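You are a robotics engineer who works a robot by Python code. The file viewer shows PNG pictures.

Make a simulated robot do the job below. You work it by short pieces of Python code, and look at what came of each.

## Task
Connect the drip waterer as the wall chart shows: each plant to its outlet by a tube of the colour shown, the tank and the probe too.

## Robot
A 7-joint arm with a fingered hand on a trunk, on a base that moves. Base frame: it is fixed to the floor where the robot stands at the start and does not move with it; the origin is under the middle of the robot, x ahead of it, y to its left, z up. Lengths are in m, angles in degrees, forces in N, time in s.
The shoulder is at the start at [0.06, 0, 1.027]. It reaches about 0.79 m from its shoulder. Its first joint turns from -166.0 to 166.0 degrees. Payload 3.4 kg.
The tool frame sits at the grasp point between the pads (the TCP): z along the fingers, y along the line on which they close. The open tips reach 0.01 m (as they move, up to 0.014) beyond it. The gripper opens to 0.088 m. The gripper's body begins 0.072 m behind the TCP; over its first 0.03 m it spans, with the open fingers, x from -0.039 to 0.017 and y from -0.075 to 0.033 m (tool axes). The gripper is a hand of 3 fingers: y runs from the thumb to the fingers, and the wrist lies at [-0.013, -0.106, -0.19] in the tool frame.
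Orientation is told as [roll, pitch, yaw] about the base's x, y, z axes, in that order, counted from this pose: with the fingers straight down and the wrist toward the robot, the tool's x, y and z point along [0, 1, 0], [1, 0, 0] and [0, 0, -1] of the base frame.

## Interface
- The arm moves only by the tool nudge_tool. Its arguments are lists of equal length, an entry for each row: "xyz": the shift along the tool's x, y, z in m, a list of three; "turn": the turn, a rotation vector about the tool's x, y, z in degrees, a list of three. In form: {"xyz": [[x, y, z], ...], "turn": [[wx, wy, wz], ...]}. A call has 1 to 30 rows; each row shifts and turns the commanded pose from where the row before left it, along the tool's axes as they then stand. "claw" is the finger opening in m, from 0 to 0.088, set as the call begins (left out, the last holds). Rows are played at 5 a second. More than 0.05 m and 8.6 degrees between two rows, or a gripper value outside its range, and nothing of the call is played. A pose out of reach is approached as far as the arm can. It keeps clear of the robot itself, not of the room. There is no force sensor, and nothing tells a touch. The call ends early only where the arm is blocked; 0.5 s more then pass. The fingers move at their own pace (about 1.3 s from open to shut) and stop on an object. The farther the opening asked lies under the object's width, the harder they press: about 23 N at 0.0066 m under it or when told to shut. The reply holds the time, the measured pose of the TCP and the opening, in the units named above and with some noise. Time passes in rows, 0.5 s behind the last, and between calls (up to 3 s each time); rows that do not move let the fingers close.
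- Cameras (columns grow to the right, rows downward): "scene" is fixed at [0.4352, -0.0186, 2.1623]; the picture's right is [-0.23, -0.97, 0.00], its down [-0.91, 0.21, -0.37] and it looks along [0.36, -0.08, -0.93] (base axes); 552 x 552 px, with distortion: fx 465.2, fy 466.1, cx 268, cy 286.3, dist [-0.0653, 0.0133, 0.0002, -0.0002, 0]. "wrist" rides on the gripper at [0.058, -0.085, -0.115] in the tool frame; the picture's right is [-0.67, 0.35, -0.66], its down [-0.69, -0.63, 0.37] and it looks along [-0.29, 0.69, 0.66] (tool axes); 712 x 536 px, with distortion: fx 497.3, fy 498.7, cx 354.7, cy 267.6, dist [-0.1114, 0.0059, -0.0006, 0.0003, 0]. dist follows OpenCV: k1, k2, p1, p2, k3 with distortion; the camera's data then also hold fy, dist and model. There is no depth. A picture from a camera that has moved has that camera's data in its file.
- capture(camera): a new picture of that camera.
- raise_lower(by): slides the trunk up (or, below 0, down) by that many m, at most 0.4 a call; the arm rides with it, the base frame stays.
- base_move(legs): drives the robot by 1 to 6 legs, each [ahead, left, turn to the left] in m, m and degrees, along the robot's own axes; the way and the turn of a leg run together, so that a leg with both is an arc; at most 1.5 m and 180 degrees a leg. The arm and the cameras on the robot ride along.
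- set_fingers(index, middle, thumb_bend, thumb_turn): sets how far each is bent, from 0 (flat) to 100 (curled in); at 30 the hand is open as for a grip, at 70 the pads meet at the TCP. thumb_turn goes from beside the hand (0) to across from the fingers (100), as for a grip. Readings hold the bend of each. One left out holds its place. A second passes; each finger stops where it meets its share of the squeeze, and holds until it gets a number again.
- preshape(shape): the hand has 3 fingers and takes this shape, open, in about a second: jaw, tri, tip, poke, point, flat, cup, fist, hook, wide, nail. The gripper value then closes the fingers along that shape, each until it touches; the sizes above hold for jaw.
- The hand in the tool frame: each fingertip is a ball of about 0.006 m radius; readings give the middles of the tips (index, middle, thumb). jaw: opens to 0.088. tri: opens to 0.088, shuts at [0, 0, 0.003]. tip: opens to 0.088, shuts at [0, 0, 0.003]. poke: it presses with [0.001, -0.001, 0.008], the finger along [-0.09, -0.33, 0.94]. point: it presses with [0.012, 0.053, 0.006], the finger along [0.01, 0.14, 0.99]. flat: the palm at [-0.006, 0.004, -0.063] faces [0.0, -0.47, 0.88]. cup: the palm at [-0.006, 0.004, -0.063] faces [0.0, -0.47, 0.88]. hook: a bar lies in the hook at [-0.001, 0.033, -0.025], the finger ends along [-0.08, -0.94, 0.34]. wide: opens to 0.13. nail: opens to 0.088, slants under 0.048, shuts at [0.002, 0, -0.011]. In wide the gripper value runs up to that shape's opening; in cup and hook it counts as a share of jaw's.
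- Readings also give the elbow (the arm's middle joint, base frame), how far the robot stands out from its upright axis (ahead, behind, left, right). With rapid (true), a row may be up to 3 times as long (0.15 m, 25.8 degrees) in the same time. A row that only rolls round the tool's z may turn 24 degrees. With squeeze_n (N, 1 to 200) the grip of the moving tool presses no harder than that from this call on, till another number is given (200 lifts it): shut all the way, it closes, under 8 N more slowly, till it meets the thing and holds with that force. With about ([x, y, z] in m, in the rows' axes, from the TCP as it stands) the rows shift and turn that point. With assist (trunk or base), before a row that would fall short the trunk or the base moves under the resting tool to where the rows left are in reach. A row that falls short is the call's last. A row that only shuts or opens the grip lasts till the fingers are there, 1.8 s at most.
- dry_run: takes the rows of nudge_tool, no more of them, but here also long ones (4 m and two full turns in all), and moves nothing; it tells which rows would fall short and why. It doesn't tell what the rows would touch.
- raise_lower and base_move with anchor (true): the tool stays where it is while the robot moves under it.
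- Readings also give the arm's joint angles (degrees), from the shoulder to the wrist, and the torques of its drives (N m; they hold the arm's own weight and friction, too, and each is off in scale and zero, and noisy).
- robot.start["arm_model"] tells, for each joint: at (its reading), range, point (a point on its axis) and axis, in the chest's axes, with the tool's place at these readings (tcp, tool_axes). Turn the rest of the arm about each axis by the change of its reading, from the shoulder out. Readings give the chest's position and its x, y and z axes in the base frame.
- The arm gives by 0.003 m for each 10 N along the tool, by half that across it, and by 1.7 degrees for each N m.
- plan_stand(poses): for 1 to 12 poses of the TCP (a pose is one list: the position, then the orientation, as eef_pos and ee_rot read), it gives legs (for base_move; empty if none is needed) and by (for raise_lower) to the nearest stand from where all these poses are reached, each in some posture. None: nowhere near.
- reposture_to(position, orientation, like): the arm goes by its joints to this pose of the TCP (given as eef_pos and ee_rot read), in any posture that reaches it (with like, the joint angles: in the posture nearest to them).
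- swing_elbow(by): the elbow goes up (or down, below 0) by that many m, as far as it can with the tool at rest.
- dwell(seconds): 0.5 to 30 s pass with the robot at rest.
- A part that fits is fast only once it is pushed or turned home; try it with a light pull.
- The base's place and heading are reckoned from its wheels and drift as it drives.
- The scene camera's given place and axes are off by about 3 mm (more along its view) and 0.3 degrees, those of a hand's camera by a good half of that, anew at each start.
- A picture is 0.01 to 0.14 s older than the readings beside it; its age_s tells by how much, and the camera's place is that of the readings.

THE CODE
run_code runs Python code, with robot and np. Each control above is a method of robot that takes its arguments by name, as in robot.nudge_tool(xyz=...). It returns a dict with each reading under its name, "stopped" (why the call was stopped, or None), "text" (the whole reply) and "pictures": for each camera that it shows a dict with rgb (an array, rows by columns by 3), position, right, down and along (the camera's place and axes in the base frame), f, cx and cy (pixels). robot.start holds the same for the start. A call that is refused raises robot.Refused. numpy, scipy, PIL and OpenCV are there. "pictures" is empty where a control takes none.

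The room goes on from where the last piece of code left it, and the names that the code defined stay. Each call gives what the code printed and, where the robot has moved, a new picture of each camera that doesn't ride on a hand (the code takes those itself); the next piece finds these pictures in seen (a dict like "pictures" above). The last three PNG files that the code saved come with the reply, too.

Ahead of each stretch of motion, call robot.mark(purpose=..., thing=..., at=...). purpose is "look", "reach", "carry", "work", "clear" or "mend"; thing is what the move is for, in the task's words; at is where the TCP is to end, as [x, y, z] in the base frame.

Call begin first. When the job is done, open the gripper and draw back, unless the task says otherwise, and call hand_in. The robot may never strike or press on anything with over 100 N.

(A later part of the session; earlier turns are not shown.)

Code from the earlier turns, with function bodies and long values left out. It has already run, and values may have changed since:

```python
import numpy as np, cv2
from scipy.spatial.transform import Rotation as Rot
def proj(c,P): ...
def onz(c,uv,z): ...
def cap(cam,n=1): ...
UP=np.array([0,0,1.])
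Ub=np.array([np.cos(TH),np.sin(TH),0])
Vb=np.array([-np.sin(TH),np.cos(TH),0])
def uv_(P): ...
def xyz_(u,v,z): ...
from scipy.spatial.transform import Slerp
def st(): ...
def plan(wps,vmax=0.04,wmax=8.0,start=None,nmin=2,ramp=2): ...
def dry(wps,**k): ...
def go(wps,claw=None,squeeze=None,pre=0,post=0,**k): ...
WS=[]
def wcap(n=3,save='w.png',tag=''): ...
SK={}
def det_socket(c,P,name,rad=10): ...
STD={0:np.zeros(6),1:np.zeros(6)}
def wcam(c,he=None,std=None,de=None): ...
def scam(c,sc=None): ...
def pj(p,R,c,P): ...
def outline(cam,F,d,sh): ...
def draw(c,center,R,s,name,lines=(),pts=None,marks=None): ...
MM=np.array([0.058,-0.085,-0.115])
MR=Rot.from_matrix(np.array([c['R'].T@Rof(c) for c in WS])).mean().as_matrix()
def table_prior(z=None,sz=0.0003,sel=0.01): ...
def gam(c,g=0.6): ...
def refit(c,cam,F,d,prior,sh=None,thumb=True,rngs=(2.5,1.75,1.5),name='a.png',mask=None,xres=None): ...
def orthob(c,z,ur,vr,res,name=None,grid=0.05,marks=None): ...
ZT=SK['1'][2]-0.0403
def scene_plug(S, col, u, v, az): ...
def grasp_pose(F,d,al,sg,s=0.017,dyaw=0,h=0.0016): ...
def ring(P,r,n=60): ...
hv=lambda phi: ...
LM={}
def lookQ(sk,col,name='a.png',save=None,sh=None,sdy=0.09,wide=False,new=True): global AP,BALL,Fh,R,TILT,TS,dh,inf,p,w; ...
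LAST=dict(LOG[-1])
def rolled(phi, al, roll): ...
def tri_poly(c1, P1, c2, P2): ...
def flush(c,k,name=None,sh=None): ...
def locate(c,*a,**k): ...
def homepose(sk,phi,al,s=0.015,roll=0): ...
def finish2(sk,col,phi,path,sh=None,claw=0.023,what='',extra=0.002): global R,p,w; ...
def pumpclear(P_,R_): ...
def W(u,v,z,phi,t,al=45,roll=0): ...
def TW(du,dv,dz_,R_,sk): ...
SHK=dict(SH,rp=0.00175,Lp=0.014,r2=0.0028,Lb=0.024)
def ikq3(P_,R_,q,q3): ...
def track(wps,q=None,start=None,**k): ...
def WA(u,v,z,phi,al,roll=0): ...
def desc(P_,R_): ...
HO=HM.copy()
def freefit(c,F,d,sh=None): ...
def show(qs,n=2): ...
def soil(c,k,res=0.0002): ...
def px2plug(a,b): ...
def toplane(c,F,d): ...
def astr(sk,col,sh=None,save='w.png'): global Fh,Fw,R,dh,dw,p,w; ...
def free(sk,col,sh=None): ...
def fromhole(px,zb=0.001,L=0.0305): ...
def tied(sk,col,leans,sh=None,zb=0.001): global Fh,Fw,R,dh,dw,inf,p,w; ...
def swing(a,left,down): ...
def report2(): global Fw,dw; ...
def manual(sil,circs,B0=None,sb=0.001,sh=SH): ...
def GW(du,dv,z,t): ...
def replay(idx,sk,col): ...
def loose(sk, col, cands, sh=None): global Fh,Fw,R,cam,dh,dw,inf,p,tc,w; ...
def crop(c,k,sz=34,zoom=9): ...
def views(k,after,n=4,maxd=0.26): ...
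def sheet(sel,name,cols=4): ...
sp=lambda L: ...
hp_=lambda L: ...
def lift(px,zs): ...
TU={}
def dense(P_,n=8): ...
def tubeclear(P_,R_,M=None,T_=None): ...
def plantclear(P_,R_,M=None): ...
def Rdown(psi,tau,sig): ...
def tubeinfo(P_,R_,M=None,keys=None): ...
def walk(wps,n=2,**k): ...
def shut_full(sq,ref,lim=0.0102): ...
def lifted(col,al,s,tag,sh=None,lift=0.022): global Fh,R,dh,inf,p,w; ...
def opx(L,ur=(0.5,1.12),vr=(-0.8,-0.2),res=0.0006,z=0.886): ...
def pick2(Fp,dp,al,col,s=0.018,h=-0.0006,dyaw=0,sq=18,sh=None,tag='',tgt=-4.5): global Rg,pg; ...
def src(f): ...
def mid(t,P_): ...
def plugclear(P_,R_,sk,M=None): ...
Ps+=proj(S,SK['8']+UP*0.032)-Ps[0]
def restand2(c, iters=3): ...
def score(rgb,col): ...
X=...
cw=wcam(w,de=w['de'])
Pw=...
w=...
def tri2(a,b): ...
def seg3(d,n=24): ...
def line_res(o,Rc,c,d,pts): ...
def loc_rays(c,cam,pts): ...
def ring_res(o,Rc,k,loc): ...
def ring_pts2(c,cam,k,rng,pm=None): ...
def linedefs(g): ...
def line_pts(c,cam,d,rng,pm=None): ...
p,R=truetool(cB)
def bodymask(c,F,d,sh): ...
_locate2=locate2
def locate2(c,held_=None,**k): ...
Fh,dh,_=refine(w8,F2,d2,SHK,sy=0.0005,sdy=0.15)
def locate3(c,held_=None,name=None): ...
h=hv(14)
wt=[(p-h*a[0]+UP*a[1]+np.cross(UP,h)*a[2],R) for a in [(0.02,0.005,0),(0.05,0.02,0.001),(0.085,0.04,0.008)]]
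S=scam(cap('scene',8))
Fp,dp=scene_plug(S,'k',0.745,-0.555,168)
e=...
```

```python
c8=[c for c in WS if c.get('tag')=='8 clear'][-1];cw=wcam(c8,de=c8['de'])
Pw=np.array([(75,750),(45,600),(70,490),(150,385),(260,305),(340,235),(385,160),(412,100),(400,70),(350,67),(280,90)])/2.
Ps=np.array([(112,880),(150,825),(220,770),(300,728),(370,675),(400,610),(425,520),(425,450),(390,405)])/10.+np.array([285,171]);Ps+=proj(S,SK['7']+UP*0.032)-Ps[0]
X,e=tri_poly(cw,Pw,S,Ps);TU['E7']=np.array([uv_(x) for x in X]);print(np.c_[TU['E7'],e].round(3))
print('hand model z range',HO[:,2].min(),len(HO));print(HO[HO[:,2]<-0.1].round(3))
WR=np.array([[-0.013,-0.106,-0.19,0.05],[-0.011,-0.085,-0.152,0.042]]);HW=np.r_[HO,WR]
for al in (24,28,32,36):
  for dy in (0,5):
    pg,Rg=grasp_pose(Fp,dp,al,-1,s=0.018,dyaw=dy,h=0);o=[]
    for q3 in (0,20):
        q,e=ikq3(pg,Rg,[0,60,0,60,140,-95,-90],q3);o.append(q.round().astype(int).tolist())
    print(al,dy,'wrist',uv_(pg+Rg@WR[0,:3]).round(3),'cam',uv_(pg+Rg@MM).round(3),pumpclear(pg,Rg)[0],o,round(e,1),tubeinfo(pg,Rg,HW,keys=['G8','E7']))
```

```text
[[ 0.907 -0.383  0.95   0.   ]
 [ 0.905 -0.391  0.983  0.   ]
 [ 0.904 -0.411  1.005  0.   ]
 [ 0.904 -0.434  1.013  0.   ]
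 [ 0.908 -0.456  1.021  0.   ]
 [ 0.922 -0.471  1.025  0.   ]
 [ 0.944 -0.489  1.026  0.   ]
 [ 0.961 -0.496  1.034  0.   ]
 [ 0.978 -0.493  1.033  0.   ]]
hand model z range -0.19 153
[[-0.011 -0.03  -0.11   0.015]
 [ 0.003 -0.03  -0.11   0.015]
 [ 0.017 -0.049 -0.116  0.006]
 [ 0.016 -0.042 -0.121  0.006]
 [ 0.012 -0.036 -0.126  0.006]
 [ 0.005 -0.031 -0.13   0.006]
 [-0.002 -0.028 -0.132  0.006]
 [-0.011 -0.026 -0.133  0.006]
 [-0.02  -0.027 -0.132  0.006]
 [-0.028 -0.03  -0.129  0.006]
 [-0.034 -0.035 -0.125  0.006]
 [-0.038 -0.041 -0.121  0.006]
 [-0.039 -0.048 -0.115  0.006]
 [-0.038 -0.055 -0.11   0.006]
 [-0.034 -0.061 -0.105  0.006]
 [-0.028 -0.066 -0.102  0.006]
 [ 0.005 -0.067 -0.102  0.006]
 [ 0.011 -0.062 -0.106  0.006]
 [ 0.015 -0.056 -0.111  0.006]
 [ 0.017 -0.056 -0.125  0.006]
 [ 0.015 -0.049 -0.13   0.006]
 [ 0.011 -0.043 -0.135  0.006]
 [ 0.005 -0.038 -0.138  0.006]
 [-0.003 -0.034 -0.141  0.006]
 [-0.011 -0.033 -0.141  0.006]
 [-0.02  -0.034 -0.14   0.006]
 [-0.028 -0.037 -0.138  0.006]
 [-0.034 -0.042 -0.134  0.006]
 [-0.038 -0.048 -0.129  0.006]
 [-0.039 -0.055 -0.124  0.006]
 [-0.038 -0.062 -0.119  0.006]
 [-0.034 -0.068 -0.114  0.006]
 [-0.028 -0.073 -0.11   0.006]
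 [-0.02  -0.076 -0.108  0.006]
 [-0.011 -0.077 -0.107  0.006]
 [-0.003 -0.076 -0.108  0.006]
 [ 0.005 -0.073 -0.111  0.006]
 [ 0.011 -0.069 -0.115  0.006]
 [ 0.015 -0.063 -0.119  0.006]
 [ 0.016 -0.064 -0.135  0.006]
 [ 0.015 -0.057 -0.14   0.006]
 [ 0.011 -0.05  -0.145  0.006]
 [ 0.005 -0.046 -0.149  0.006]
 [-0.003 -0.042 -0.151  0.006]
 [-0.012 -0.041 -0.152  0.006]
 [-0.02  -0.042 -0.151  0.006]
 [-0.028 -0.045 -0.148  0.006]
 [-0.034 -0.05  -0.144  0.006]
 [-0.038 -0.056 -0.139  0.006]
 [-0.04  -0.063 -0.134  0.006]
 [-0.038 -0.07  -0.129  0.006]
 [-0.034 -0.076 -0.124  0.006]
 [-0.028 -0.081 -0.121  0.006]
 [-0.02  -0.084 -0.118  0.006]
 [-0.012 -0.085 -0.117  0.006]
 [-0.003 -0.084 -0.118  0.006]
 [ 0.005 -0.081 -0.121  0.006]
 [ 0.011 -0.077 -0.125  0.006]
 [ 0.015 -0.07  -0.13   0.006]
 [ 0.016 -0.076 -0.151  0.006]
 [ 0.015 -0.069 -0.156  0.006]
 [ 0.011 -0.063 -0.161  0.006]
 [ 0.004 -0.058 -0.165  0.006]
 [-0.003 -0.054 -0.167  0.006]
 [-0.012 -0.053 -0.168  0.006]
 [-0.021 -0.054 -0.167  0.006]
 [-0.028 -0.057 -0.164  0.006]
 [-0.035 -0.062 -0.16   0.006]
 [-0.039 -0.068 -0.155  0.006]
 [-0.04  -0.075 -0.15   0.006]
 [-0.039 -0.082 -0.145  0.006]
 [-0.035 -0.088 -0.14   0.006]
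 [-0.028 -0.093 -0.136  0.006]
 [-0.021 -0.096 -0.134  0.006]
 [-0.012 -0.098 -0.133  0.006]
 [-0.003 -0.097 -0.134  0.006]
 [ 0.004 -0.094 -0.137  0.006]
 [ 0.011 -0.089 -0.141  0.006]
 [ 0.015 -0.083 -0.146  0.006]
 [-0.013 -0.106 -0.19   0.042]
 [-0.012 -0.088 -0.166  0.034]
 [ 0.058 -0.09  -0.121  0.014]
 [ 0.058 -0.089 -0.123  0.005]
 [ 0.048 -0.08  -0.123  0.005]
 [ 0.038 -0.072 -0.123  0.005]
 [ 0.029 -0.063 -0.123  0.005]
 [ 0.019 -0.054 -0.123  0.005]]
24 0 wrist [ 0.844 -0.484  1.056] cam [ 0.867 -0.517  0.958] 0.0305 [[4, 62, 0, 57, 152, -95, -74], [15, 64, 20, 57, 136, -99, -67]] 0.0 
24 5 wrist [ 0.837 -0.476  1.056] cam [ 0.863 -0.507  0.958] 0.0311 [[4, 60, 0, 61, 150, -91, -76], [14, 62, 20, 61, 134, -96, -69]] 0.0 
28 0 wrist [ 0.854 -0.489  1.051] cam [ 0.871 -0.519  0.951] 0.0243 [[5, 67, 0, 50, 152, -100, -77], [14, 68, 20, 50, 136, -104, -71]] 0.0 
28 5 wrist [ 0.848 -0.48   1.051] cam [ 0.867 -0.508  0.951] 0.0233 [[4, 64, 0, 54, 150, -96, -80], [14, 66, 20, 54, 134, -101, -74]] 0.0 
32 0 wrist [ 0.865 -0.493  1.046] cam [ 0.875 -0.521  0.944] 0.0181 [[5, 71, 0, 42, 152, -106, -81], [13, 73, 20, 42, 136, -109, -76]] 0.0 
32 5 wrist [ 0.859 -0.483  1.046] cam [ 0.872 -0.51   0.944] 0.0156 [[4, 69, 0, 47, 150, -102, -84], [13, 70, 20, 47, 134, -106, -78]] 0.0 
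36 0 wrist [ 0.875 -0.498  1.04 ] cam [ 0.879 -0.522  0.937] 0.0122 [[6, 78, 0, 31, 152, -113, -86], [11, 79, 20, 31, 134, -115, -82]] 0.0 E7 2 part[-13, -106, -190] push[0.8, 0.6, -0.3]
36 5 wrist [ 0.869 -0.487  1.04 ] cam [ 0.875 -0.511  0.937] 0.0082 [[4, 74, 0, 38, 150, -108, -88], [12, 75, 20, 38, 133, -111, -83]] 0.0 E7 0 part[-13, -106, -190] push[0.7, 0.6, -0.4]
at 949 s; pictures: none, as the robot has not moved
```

```python
pg,Rg=grasp_pose(Fp,dp,32,-1,s=0.018,dyaw=2,h=0);ph=pg+UP*0.04
def mid(t,P_): return (P_,Slerp([0,1],Rot.from_matrix([R,Rg]))(t).as_matrix())
wps=[mid(0.18,xyz_(0.87,-0.675,0.995)),mid(0.45,xyz_(0.80,-0.635,0.99)),mid(0.8,xyz_(0.755,-0.58,0.96)),(ph,Rg)]
Q=track(wps,start=(p,R),vmax=0.025,wmax=5);x,t,poses=plan(wps,start=(p,R),vmax=0.025,wmax=5)
for q_,(P_,R_) in list(zip(Q,poses))[::2]+[(Q[-1],poses[-1])]:
    X=uv_(P_+HO[:,:3]@R_.T);print(q_.round().astype(int),desc(P_,R_),'vmin %.3f'%(X[:,1]-HO[:,3]).min(),tubeinfo(P_,R_,HW,keys=['G8','E7']))
dry(wps,start=(p,R),vmax=0.025,wmax=5)
```

```text
[  7  45 -20  84  -2  -6  83   0] pos [ 0.917 -0.682  0.987] phi 13 roll -0 plugdown 88 cam [ 0.853 -0.612  1.097] tank 0.587 pump 0.154 vmin -0.737 
[  2  39 -26  88  -2   5  82   0] pos [ 0.884 -0.679  1.002] phi 10 roll -3 plugdown 80 cam [ 0.84  -0.607  1.12 ] tank 0.591 pump 0.158 vmin -0.733 
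[ -5  35 -32  91  -4  17  83   0] pos [ 0.852 -0.671  1.005] phi 6 roll -5 plugdown 71 cam [ 0.832 -0.599  1.129] tank 0.589 pump 0.154 vmin -0.726 
[-11  34 -37  91  -7  30  86   0] pos [ 0.823 -0.655  1.004] phi 3 roll -6 plugdown 61 cam [ 0.827 -0.583  1.13 ] tank 0.575 pump 0.141 vmin -0.709 
[-14  34 -38  89  -9  42  87   0] pos [ 0.8   -0.636  1.001] phi -2 roll -7 plugdown 52 cam [ 0.829 -0.567  1.125] tank 0.558 pump 0.125 vmin -0.691 
[-15  37 -38  84  -9  55  88   0] pos [ 0.785 -0.619  0.996] phi -6 roll -7 plugdown 43 cam [ 0.837 -0.553  1.114] tank 0.538 pump 0.116 vmin -0.674 
[-15  42 -36  78  -8  67  87   0] pos [ 0.772 -0.602  0.986] phi -10 roll -6 plugdown 34 cam [ 0.846 -0.54   1.095] tank 0.516 pump 0.118 vmin -0.656 
[-14  48 -35  70  -7  79  87   0] pos [ 0.762 -0.585  0.974] phi -14 roll -5 plugdown 24 cam [ 0.856 -0.53   1.069] tank 0.492 pump 0.116 vmin -0.639 
[-12  56 -33  60  -6  91  86   0] pos [ 0.754 -0.571  0.955] phi -18 roll -3 plugdown 15 cam [ 0.865 -0.522  1.035] tank 0.467 pump 0.108 vmin -0.625 
[ -9  66 -32  49  -5 102  86   0] pos [ 0.749 -0.56   0.931] phi -21 roll -1 plugdown 7 cam [ 0.872 -0.517  0.994] tank 0.445 pump 0.066 vmin -0.614 
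[ -8  69 -31  45  -5 104  86   0] pos [ 0.748 -0.557  0.926] phi -21 roll -0 plugdown 6 cam [ 0.874 -0.516  0.984] tank 0.440 pump 0.056 vmin -0.611 
20 rows: every row is in reach
fingertips at the last pose, as now bent (base frame): [[0.826, -0.439, 0.925], [0.837, -0.423, 0.955], [0.833, -0.409, 0.927]]
at 949 s; pictures: scene
```

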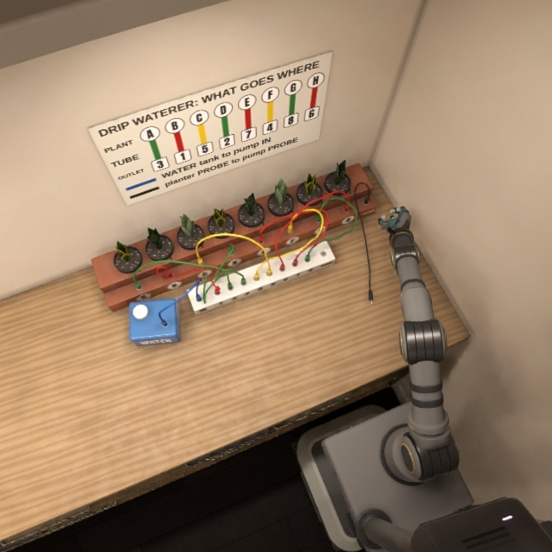

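```python
robot.mark(purpose='reach',thing='free plug of the black probe cord',at=list(map(float,pg)))
go(wps,start=(p,R),vmax=0.025,wmax=5,claw=0.025);st()
w=wcap(n=3,tag='K R hover');p,R=locate(w)
cam=wcam(w,de=w.get('de'));draw(gam(w,0.8),proj(cam,Fp-dp*0.012),70,5,'a.png',outline(cam,Fp,dp,SHK))
```

```text
t 953.9 uvz [ 0.7385 -0.5563  0.9166] rpy [-31.5, 0.5, -102.1] gap 0.0244 q [-7.1, 67.6, -29.4, 46.8, -5.7, 103.2, 86.7] elb [ 0.5632 -0.4251  1.1561]
   tips [[0.002, 0.0177, -0.0101], [-0.006, -0.0042, -0.0394], [0.0022, -0.0191, -0.0122]] bend [70.0, 93.0, 50.0, 100.0] tq [1.3, -13.24, -2.34, -4.11, -0.33, 0.43, 0.03]
at 954 s; pictures: scene, w.png, a.png
```

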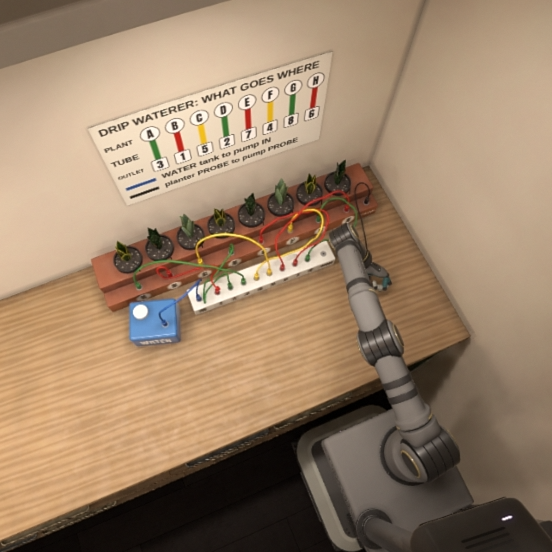

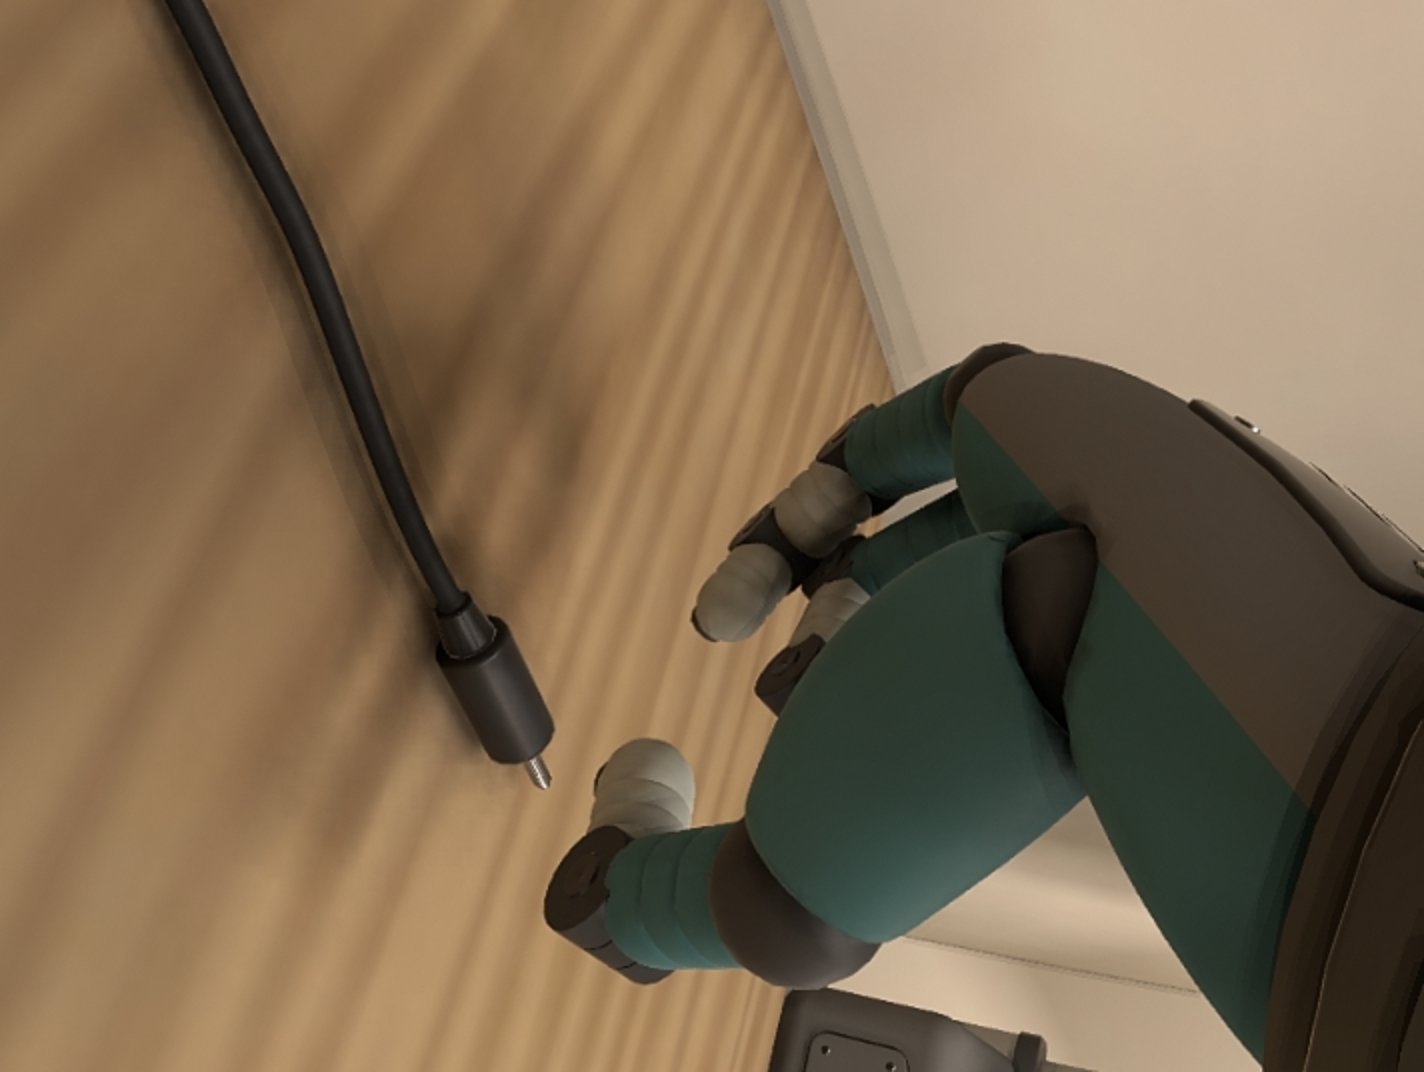

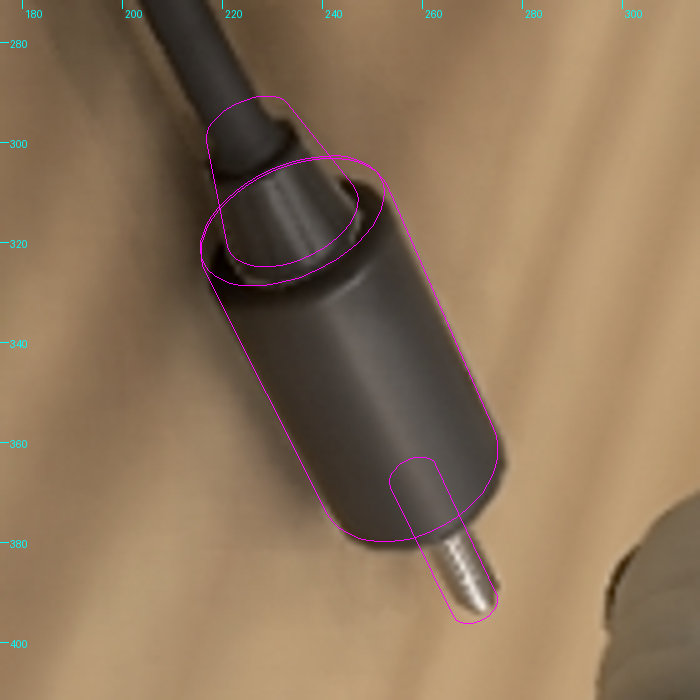

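```python
pri=table_prior(ZT+0.0064,0.0006,0.015)
F1,d1,_=refit(w,cam,Fp+dp*0.001,dp,pri,rngs=(3.5,2.5),name=None,sh=SHK);F2,d2,i_=refit(w,cam,F1,d1,pri,rngs=(2.5,1.5),name='a.png',sh=SHK)
print(uv_(F2-d2*0.012),np.degrees(np.arctan2(d2@Vb,d2@Ub)),d2[2],(F2-d2*0.012)[2]-ZT,i_['n'],i_['med'],i_['sd'])
dd=d2-UP*d2[2];dd/=np.linalg.norm(dd);pg,Rg=grasp_pose(F2,dd,32,-1,s=0.0175,dyaw=0,h=0);print(pumpclear(pg,Rg),ikq3(pg,Rg,LAST['joint angles'],-29)[0].round(),tubeinfo(pg,Rg,HW,keys=['G8','E7']))
```

```text
[ 0.7389 -0.5554  0.885 ] 158.9067561372483 -0.005513659212298079 0.0052030159706755175 99 0.13 [0.41 0.2  0.33 0.3  0.71]
(np.float64(0.015), array([ 0.058, -0.09 , -0.121,  0.014])) [ -7.  72. -29.  47.  -5. 100.  88.]
at 954 s; pictures: a.png
```

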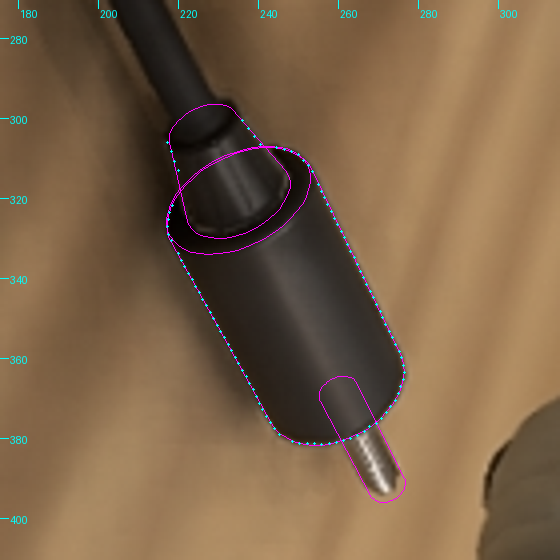

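```python
Fp,dp=toplane(w,F2,dd);print(uv_(Fp-F2)*1e3)
pick2(Fp,dp,32,'k',s=0.0172,h=-0.0006,sh=SHK,tag='K R')
```

```text
[1.6765 0.4988 1.2631]
down [ 0.4 -0.2 -1.5]
set [ 0.9 -0.4 -4.4]
  gap 0.0147 [ 0.9  0.9 -5.1]
  gap 0.0089 [-1.9  0.3 -5.6]
t 959.9 uvz [ 0.7378 -0.5523  0.8989] rpy [-32.2, -0.1, -101.6] gap 0.0087 q [-7.6, 69.4, -29.1, 47.3, -5.6, 101.8, 87.7] elb [ 0.5667 -0.4219  1.1503]
   tips [[0.0031, 0.0083, -0.0106], [-0.0068, -0.0019, -0.0501], [0.0025, -0.0116, -0.0113]] bend [74.0, 100.0, 50.0, 100.0] tq [1.21, -13.8, -2.51, -4.11, -0.39, 0.5, 0.02]
held al 27.3 dy 0.001 s -16.8 out 0.1 n 55 med 0.15 scores [53, 52, 51, 49, 48, 48] x idx 3.1 thumb 2.5
at 960 s; pictures: scene, w.png, a.png
```

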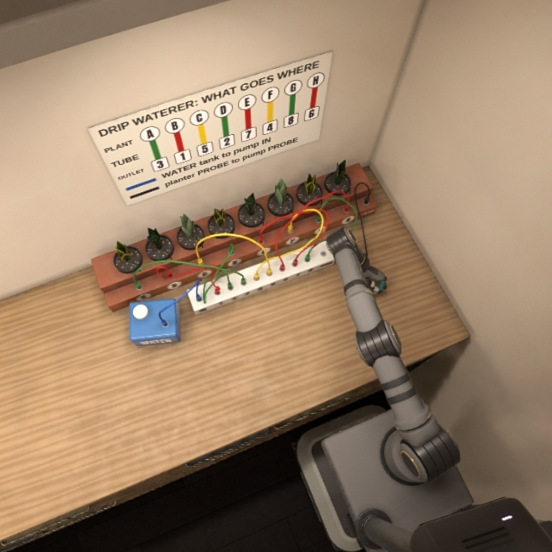

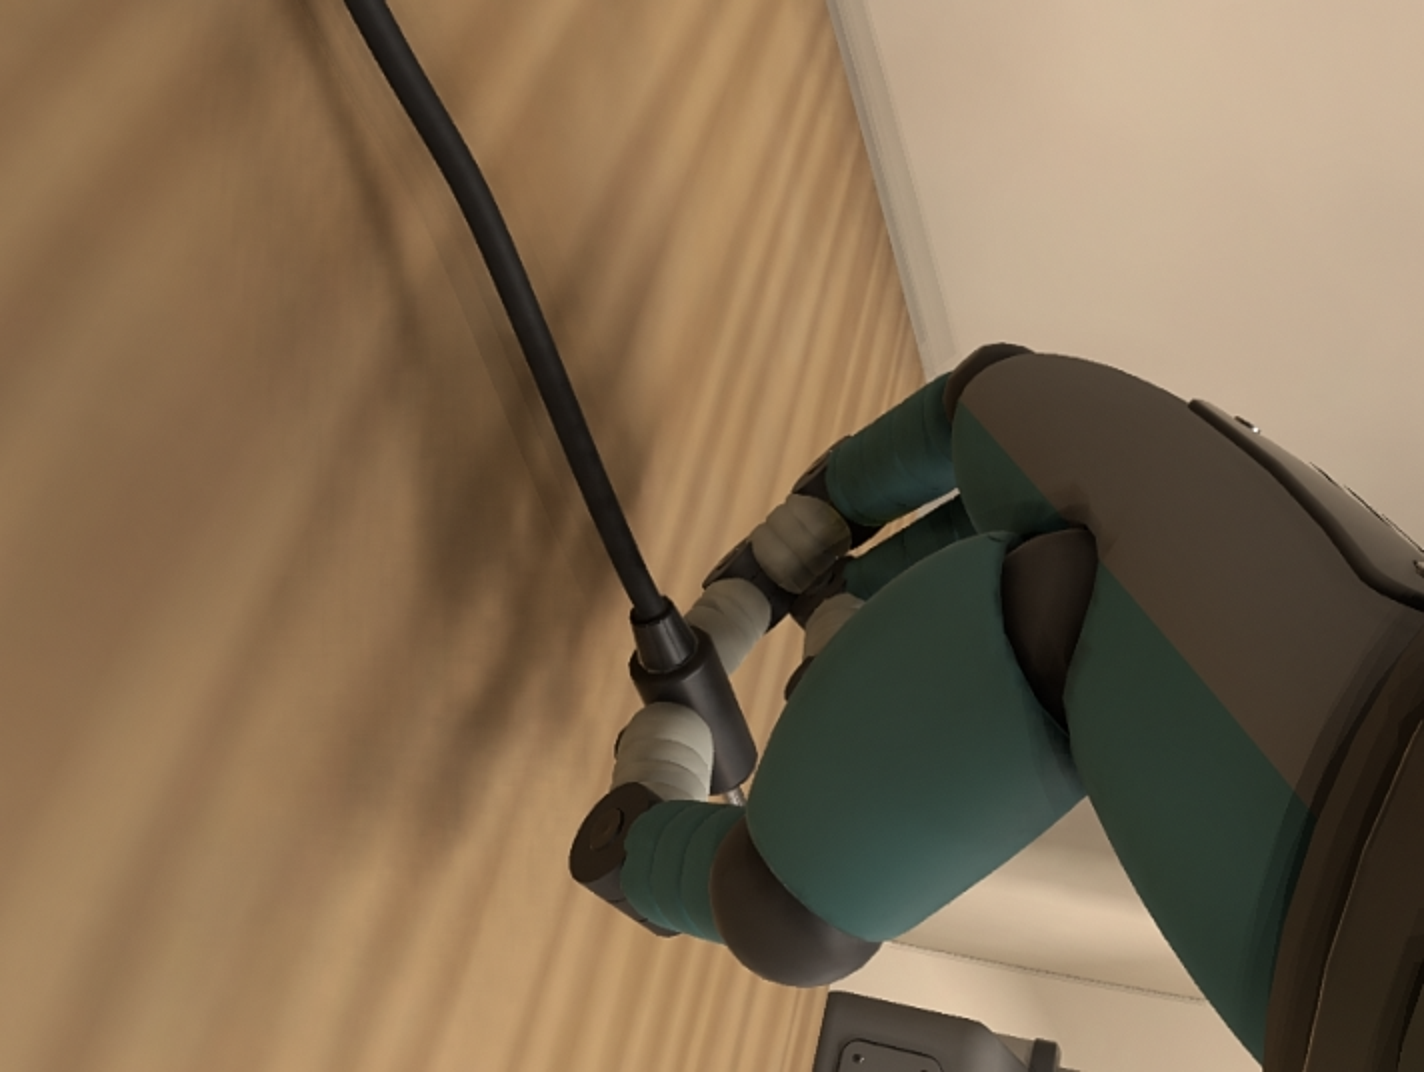

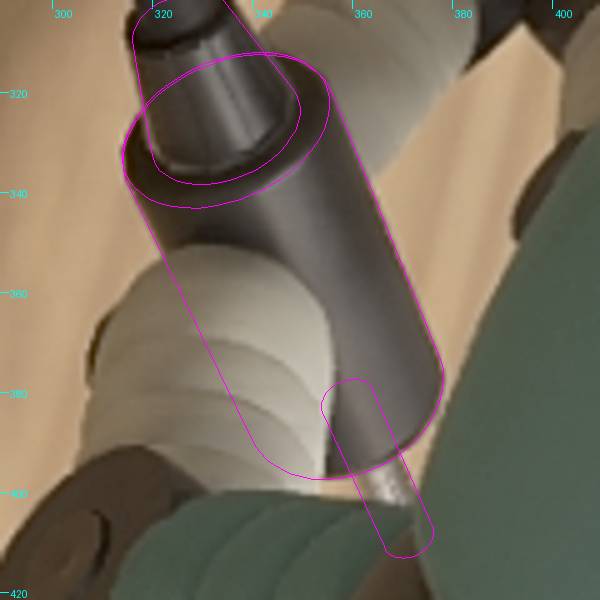

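```python
for phi in (22,30,38):
  for al in (20,27):
    P_,R_=homepose('pr',phi,al,s=0.015);print(phi,al,pumpclear(P_,R_),plugclear(P_,R_,'8'),tubeinfo(P_,R_,keys=['G8','E7']),[ikq3(P_,R_,[0,35,0,100,30,-35,40],q3)[0][[0,2,4,5,6]].round().astype(int).tolist() for q3 in (-25,0)])
wps=[W(0.772,-0.556,0.935,-12,0.22,al=32),W(0.81,-0.55,0.962,8,0.55,al=32),W(0.84,-0.525,0.972,27,0.85,al=30),WA(0.865,-0.495,0.97,32,27,0)]
Q=track(wps,start=(p,R),vmax=0.018,wmax=4.5);x,t,poses=plan(wps,start=(p,R),vmax=0.018,wmax=4.5)
for q_,(P_,R_) in list(zip(Q,poses))[::2]+[(Q[-1],poses[-1])]: print(q_.round().astype(int),desc(P_,R_),tubeinfo(P_,R_,HW,keys=['G8','E7']))
dry(wps,start=(p,R),vmax=0.018,wmax=4.5)
```

```text
22 20 (np.float64(0.0013), array([-0.011,  0.026, -0.03 ,  0.008])) 0.0147  [[-22, -25, 21, -42, 87], [0, 0, 21, -47, 67]]
22 27 (np.float64(0.0041), array([-0.011,  0.026, -0.03 ,  0.008])) 0.0145  [[-22, -25, 23, -33, 79], [0, 0, 27, -39, 58]]
30 20 (np.float64(0.0017), array([-0.01 ,  0.021, -0.029,  0.008])) 0.0193  [[-17, -25, 4, -45, 95], [4, 0, 5, -46, 75]]
30 27 (np.float64(0.0044), array([-0.01 ,  0.021, -0.029,  0.008])) 0.0191  [[-18, -25, 4, -36, 91], [4, 0, 9, -37, 68]]
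38 20 (np.float64(0.0017), array([-0.01 ,  0.021, -0.029,  0.008])) 0.0241  [[-13, -25, -11, -48, 103], [8, 0, -11, -45, 83]]
38 27 (np.float64(0.0044), array([-0.01 ,  0.021, -0.029,  0.008])) 0.0239 G8 2 part[7, 38, -46] push[0.6, -0.0, 0.8] [[-14, -25, -13, -40, 100], [8, 0, -10, -37, 78]]
[ -9  68 -29  49  -6 100  88   0] pos [ 0.748 -0.555  0.909] phi -20 roll 0 plugdown -3 cam [ 0.872 -0.511  0.971] tank 0.432 pump 0.042 
[-12  61 -31  59  -7  90  90   0] pos [ 0.758 -0.556  0.921] phi -17 roll -0 plugdown 4 cam [ 0.87  -0.502  0.995] tank 0.432 pump 0.067 
[-17  55 -33  68  -9  80  93   0] pos [ 0.769 -0.556  0.932] phi -13 roll -0 plugdown 12 cam [ 0.866 -0.493  1.018] tank 0.432 pump 0.090 
[-20  49 -34  76 -12  69  95   0] pos [ 0.779 -0.556  0.941] phi -9 roll -1 plugdown 20 cam [ 0.859 -0.484  1.038] tank 0.436 pump 0.090 
[-24  44 -36  84 -14  58  97   0] pos [ 0.789 -0.554  0.949] phi -4 roll -1 plugdown 27 cam [ 0.849 -0.476  1.055] tank 0.442 pump 0.087 
[-27  39 -38  92 -17  47  99   0] pos [ 0.798 -0.553  0.955] phi 1 roll -1 plugdown 35 cam [ 0.837 -0.47   1.068] tank 0.448 pump 0.080 
[-30  36 -41  99 -21  35 103   0] pos [ 0.807 -0.551  0.961] phi 6 roll -0 plugdown 42 cam [ 0.824 -0.465  1.076] tank 0.451 pump 0.073 
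[-33  34 -43 105 -23  23 106   0] pos [ 0.815 -0.548  0.965] phi 11 roll -1 plugdown 50 cam [ 0.81  -0.465  1.083] tank 0.457 pump 0.068 
[-34  33 -46 110 -25  10 108   0] pos [ 0.822 -0.543  0.969] phi 16 roll -1 plugdown 57 cam [ 0.795 -0.466  1.088] tank 0.464 pump 0.065 
[-36  33 -49 114 -25  -3 109   0] pos [ 0.83  -0.536  0.971] phi 21 roll -1 plugdown 65 cam [ 0.781 -0.466  1.089] tank 0.469 pump 0.061 
[-36  36 -51 116 -23 -17 110   0] pos [ 0.838 -0.527  0.972] phi 26 roll -0 plugdown 72 cam [ 0.77  -0.467  1.085] tank 0.472 pump 0.057 
[-35  40 -49 117 -19 -29 111   0] pos [ 0.85  -0.514  0.971] phi 29 roll -0 plugdown 81 cam [ 0.764 -0.466  1.078] tank 0.464 pump 0.050 
[-33  44 -47 116 -13 -39 112   0] pos [ 0.862 -0.499  0.97 ] phi 31 roll -0 plugdown 89 cam [ 0.763 -0.461  1.069] tank 0.447 pump 0.045 
[-33  45 -47 116 -12 -41 112   0] pos [ 0.865 -0.495  0.97 ] phi 32 roll 0 plugdown 90 cam [ 0.763 -0.459  1.067] tank 0.443 pump 0.043 
26 rows: every row is in reach
fingertips at the last pose, as now bent (base frame): [[0.941, -0.351, 0.97], [0.905, -0.37, 0.979], [0.927, -0.337, 0.97]]
at 960 s; pictures: scene
```

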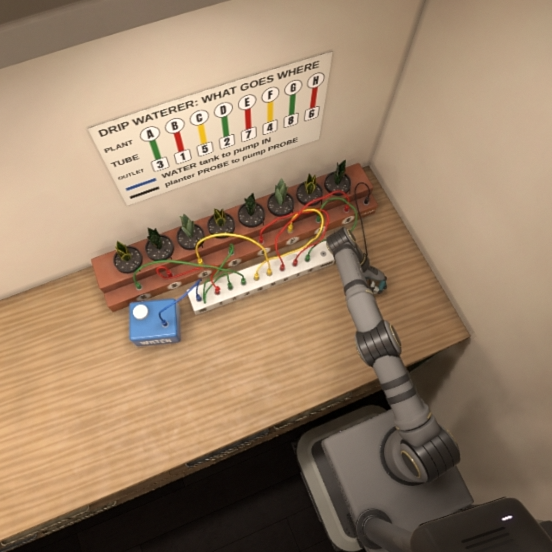

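```python
robot.mark(purpose='carry',thing='black probe cord plug to the pump PROBE socket',at=list(map(float,homepose('pr',30,27,s=0.034)[0])))
go(wps,start=(p,R),vmax=0.018,wmax=4.5);st()
lookQ('pr','k',save='w.png',sh=SHK);print({k:len(v) for k,v in w['rings'].items()},list(w['lm']),list(w['obs']),(w['de']*1e3).round(1))
```

```text
t 965.6 uvz [ 0.8697 -0.4939  0.9612] rpy [63.0, -0.2, -48.7] gap 0.0088 q [-32.8, 44.9, -46.6, 116.1, -11.6, -40.9, 111.9] elb [ 0.4982 -0.3495  1.2543]
   tips [[0.0031, 0.0083, -0.0106], [-0.0068, -0.0019, -0.0501], [0.0025, -0.0116, -0.0113]] bend [74.0, 100.0, 50.0, 100.0] tq [1.59, -8.92, -3.46, -2.81, 0.2, -0.57, -0.06]
held al 24.9 dy -0.020 s -16.3 out 0.2 n 50 med 0.19 scores [44, 43, 43, 43, 42, 26] x idx 3.1 thumb 2.5
   sd [0.4 0.3 0.5] tip-sock [-43.1 -22.1  19.7] ball [-43.  -22.1  21.5] tilt [-2.4 -0.4] axis at pinch [-41.8 -21.9  50. ] t 965.6
{'8': 35, 'pr': 16} ['Gl'] [] [ 0.1 -0.8 -0.5 -0.1  0.2 -0.3]
at 966 s; pictures: scene, w.png, a.png
```

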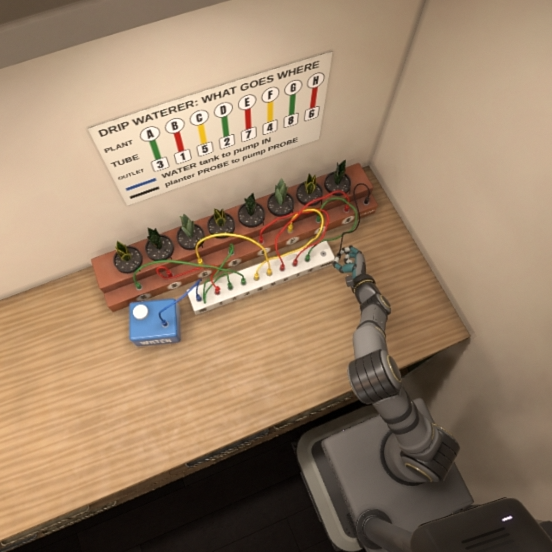

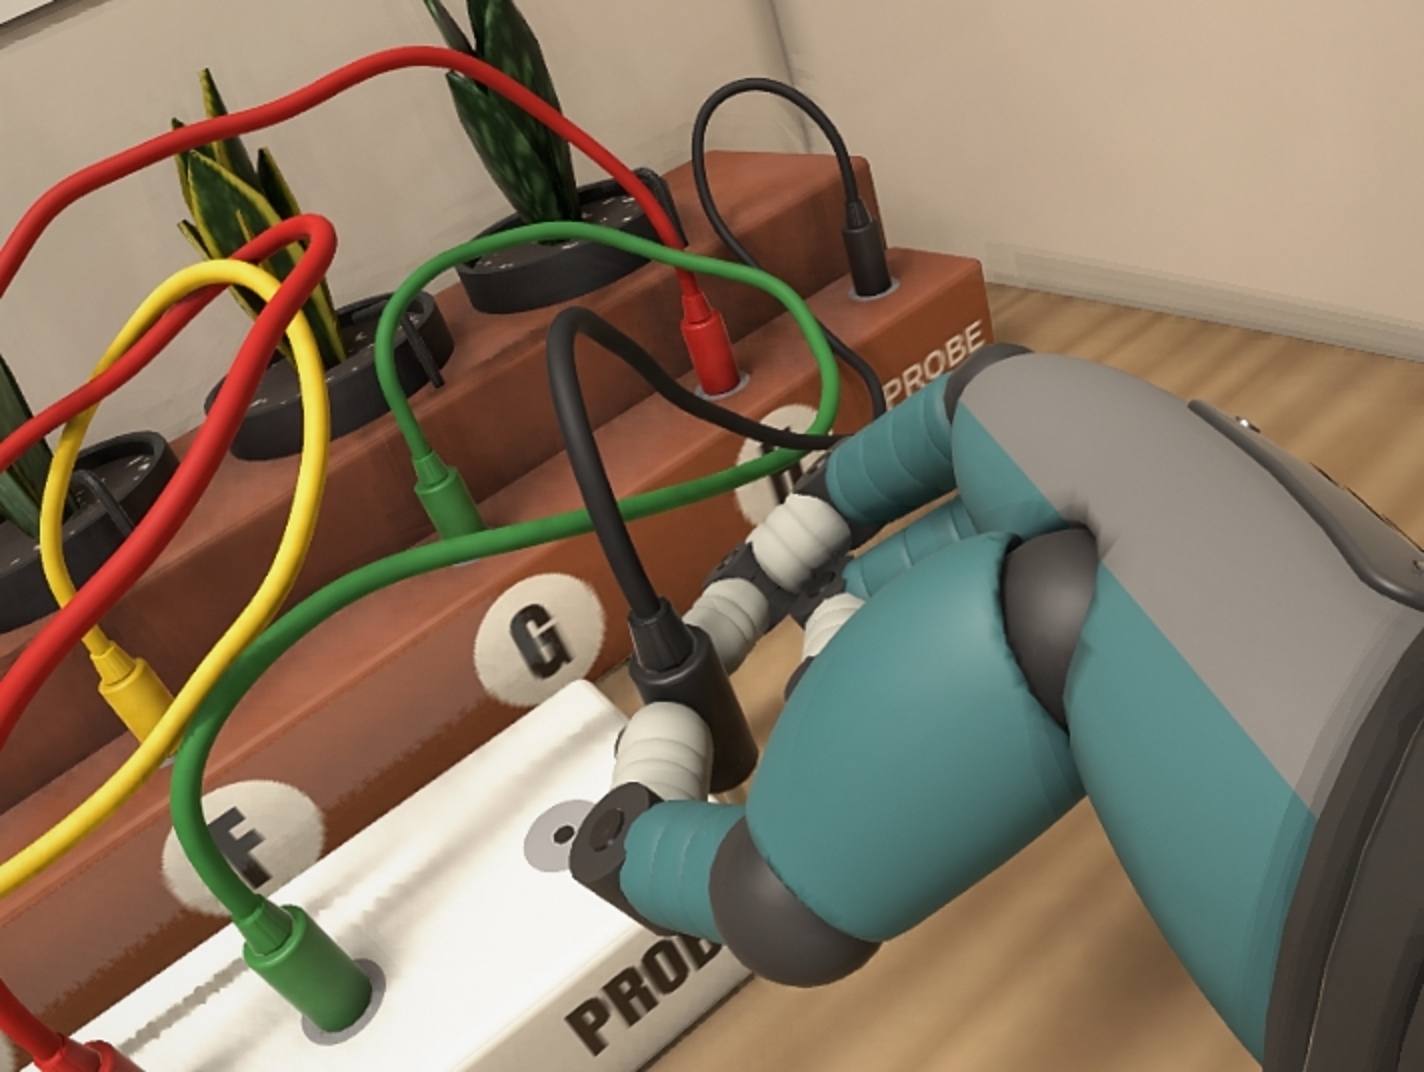

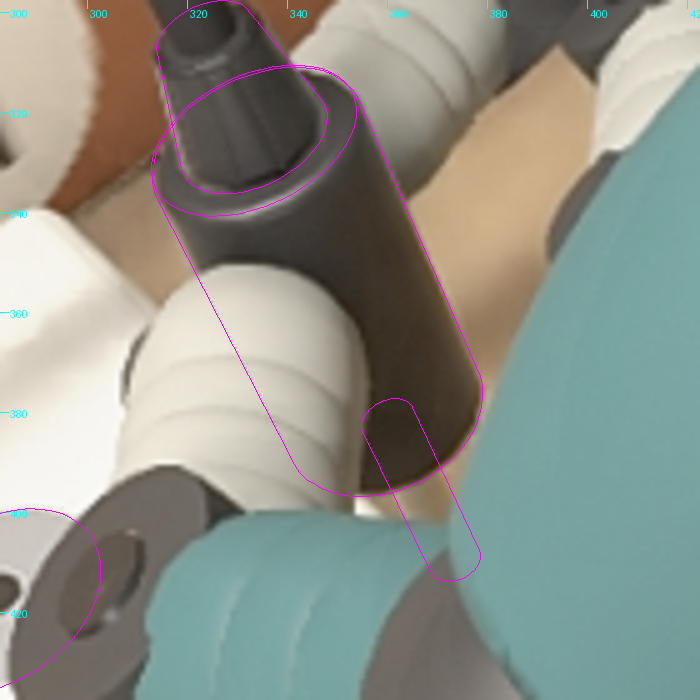

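```python
cC=wcap(n=5,tag='pr ref',save=None);p,R=_locate2(cC,(Fh,dh,SHK),show=True);camC=wcam(cC,de=cC['de']);DEC=cC['de'].copy()
r_=det_socket(camC,SK['pr'],'pr',3);print('hole',r_ and (r_[0]-proj(camC,SK['pr'])).round(2),r_ and r_[1])
Ri=rolled(30,26.5,0.5);tipT=Fh+dh*SHK['Lp'];Pf,_=TW(0,0,0.003,Ri,'pr');o=Pf+Ri@MM
print({k:pj(o,Ri@MR,w,np.array([v[0]]))[0].round().tolist() for k,v in LM.items() if k in('Gl','Hl','Fl','Gs0','Gs3','Hs0','Hs3')},{k:pj(o,Ri@MR,w,np.array([SK[k]]))[0].round().tolist() for k in ('8','G','H','PR','pr')})
E_=onz(camC,np.array([(100,1020),(560,692),(585,680),(625,718)])/2.,0.9195);print(uv_(E_).round(4))
draw(gam(cC,1.2),proj(camC,SK['pr']),40,9,'a.png',[proj(camC,ring(SK['pr'],0.009)),proj(camC,ring(SK['pr'],0.0022))],cC['rings'].get('pr'));print(LM['Gl'],LM['Hl'])
```

```text
de [ 0.06 -0.76 -0.47 -0.1   0.21 -0.3 ] sd [0.42 0.27 0.45] [] {'8': (36, 0.06), 'pr': (16, 0.07)} {'Gl': [-0.5, -0.4]}
hole [-1.   -0.15] 0.46534878
{'Fl': [163.0, 438.0], 'Gl': [330.0, 310.0], 'Gs0': [181.0, 171.0], 'Gs3': [218.0, 143.0], 'Hl': [458.0, 212.0], 'Hs0': [315.0, 97.0], 'Hs3': [339.0, 78.0]} {'8': [251.0, 532.0], 'G': [288.0, 256.0], 'H': [420.0, 166.0], 'PR': [496.0, 115.0], 'pr': [381.0, 420.0]}
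[[ 0.9445 -0.3738  0.9195]
 [ 0.944  -0.4948  0.9195]
 [ 0.9421 -0.5011  0.9195]
 [ 0.9228 -0.5008  0.9195]]
(array([ 1.0573, -0.3314,  0.9051]), array([-0.1685,  0.9857,  0.    ]), array([0., 0., 1.]), 0.014, 0.0005) (array([ 1.0735, -0.4239,  0.9051]), array([-0.1685,  0.9857,  0.    ]), array([0., 0., 1.]), 0.014, 0.0005)
at 966 s; pictures: a.png
```

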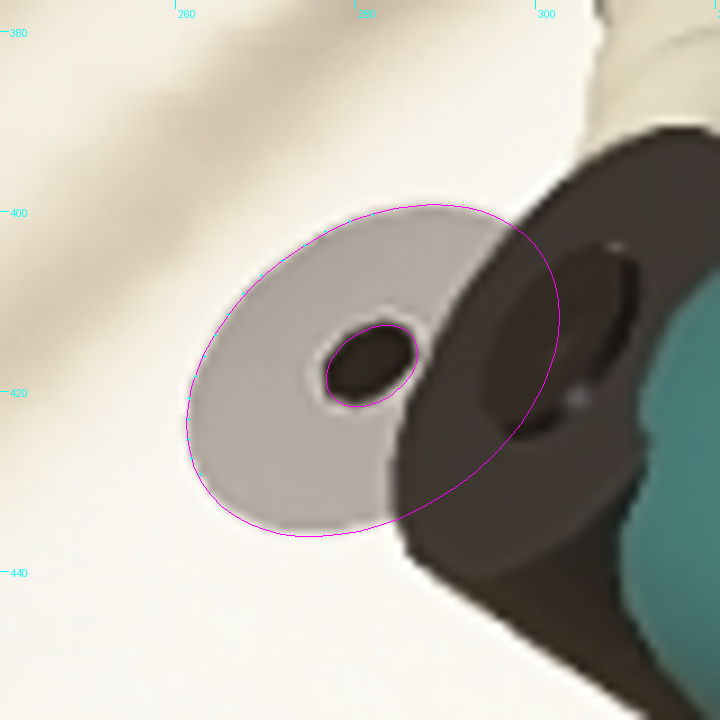

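```python
DEC2=DEC.copy();STD[7][:2]+=DEC[:2];p,R=_locate2(cC,(Fh,dh,SHK));DEC=cC['de'].copy()
wps=[TW(-0.012,-0.006,0.009,Ri,'pr'),TW(0.0003,0.0,0.0035,Ri,'pr')]
r=dry(wps,start=(p,R),vmax=0.009,wmax=2.5)
if 'every row' in r['text']:
    go(wps,start=(p,R),vmax=0.009,wmax=2.5);st();REF=dict(LAST);lookQ('pr','k',save='w.png',sh=SHK);print({k:len(v) for k,v in w['rings'].items()},list(w['lm']),(w['de']*1e3).round(1))
```

```text
8 rows: every row is in reach
fingertips at the last pose, as now bent (base frame): [[0.98, -0.323, 0.954], [0.943, -0.34, 0.962], [0.966, -0.308, 0.953]]
t 967.7 uvz [ 0.9162 -0.4709  0.947 ] rpy [63.6, -0.5, -50.5] gap 0.0088 q [-32.7, 53.0, -43.7, 104.5, -2.6, -34.4, 110.6] elb [ 0.5115 -0.3392  1.2252]
   tips [[0.0031, 0.0083, -0.0106], [-0.0068, -0.0019, -0.0501], [0.0025, -0.0116, -0.0113]] bend [75.0, 100.0, 50.0, 100.0] tq [1.27, -10.24, -3.93, -3.17, 0.32, -0.5, -0.06]
held al 24.9 dy -0.013 s -16.4 out 0.2 n 47 med 0.19 scores [48, 48, 46, 45, 17, 1] x idx 3.1 thumb 2.5
   sd [0.7 0.4 0.7] tip-sock [1.  1.9 2.5] ball [1.  1.9 4.3] tilt [-1.7 -0.5] axis at pinch [ 1.9  2.2 32.9] t 967.7
{'G': 6} [] [ 0.1  0.4  0.1  0.1 -0.   0.1]
at 968 s; pictures: scene, w.png, a.png
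```

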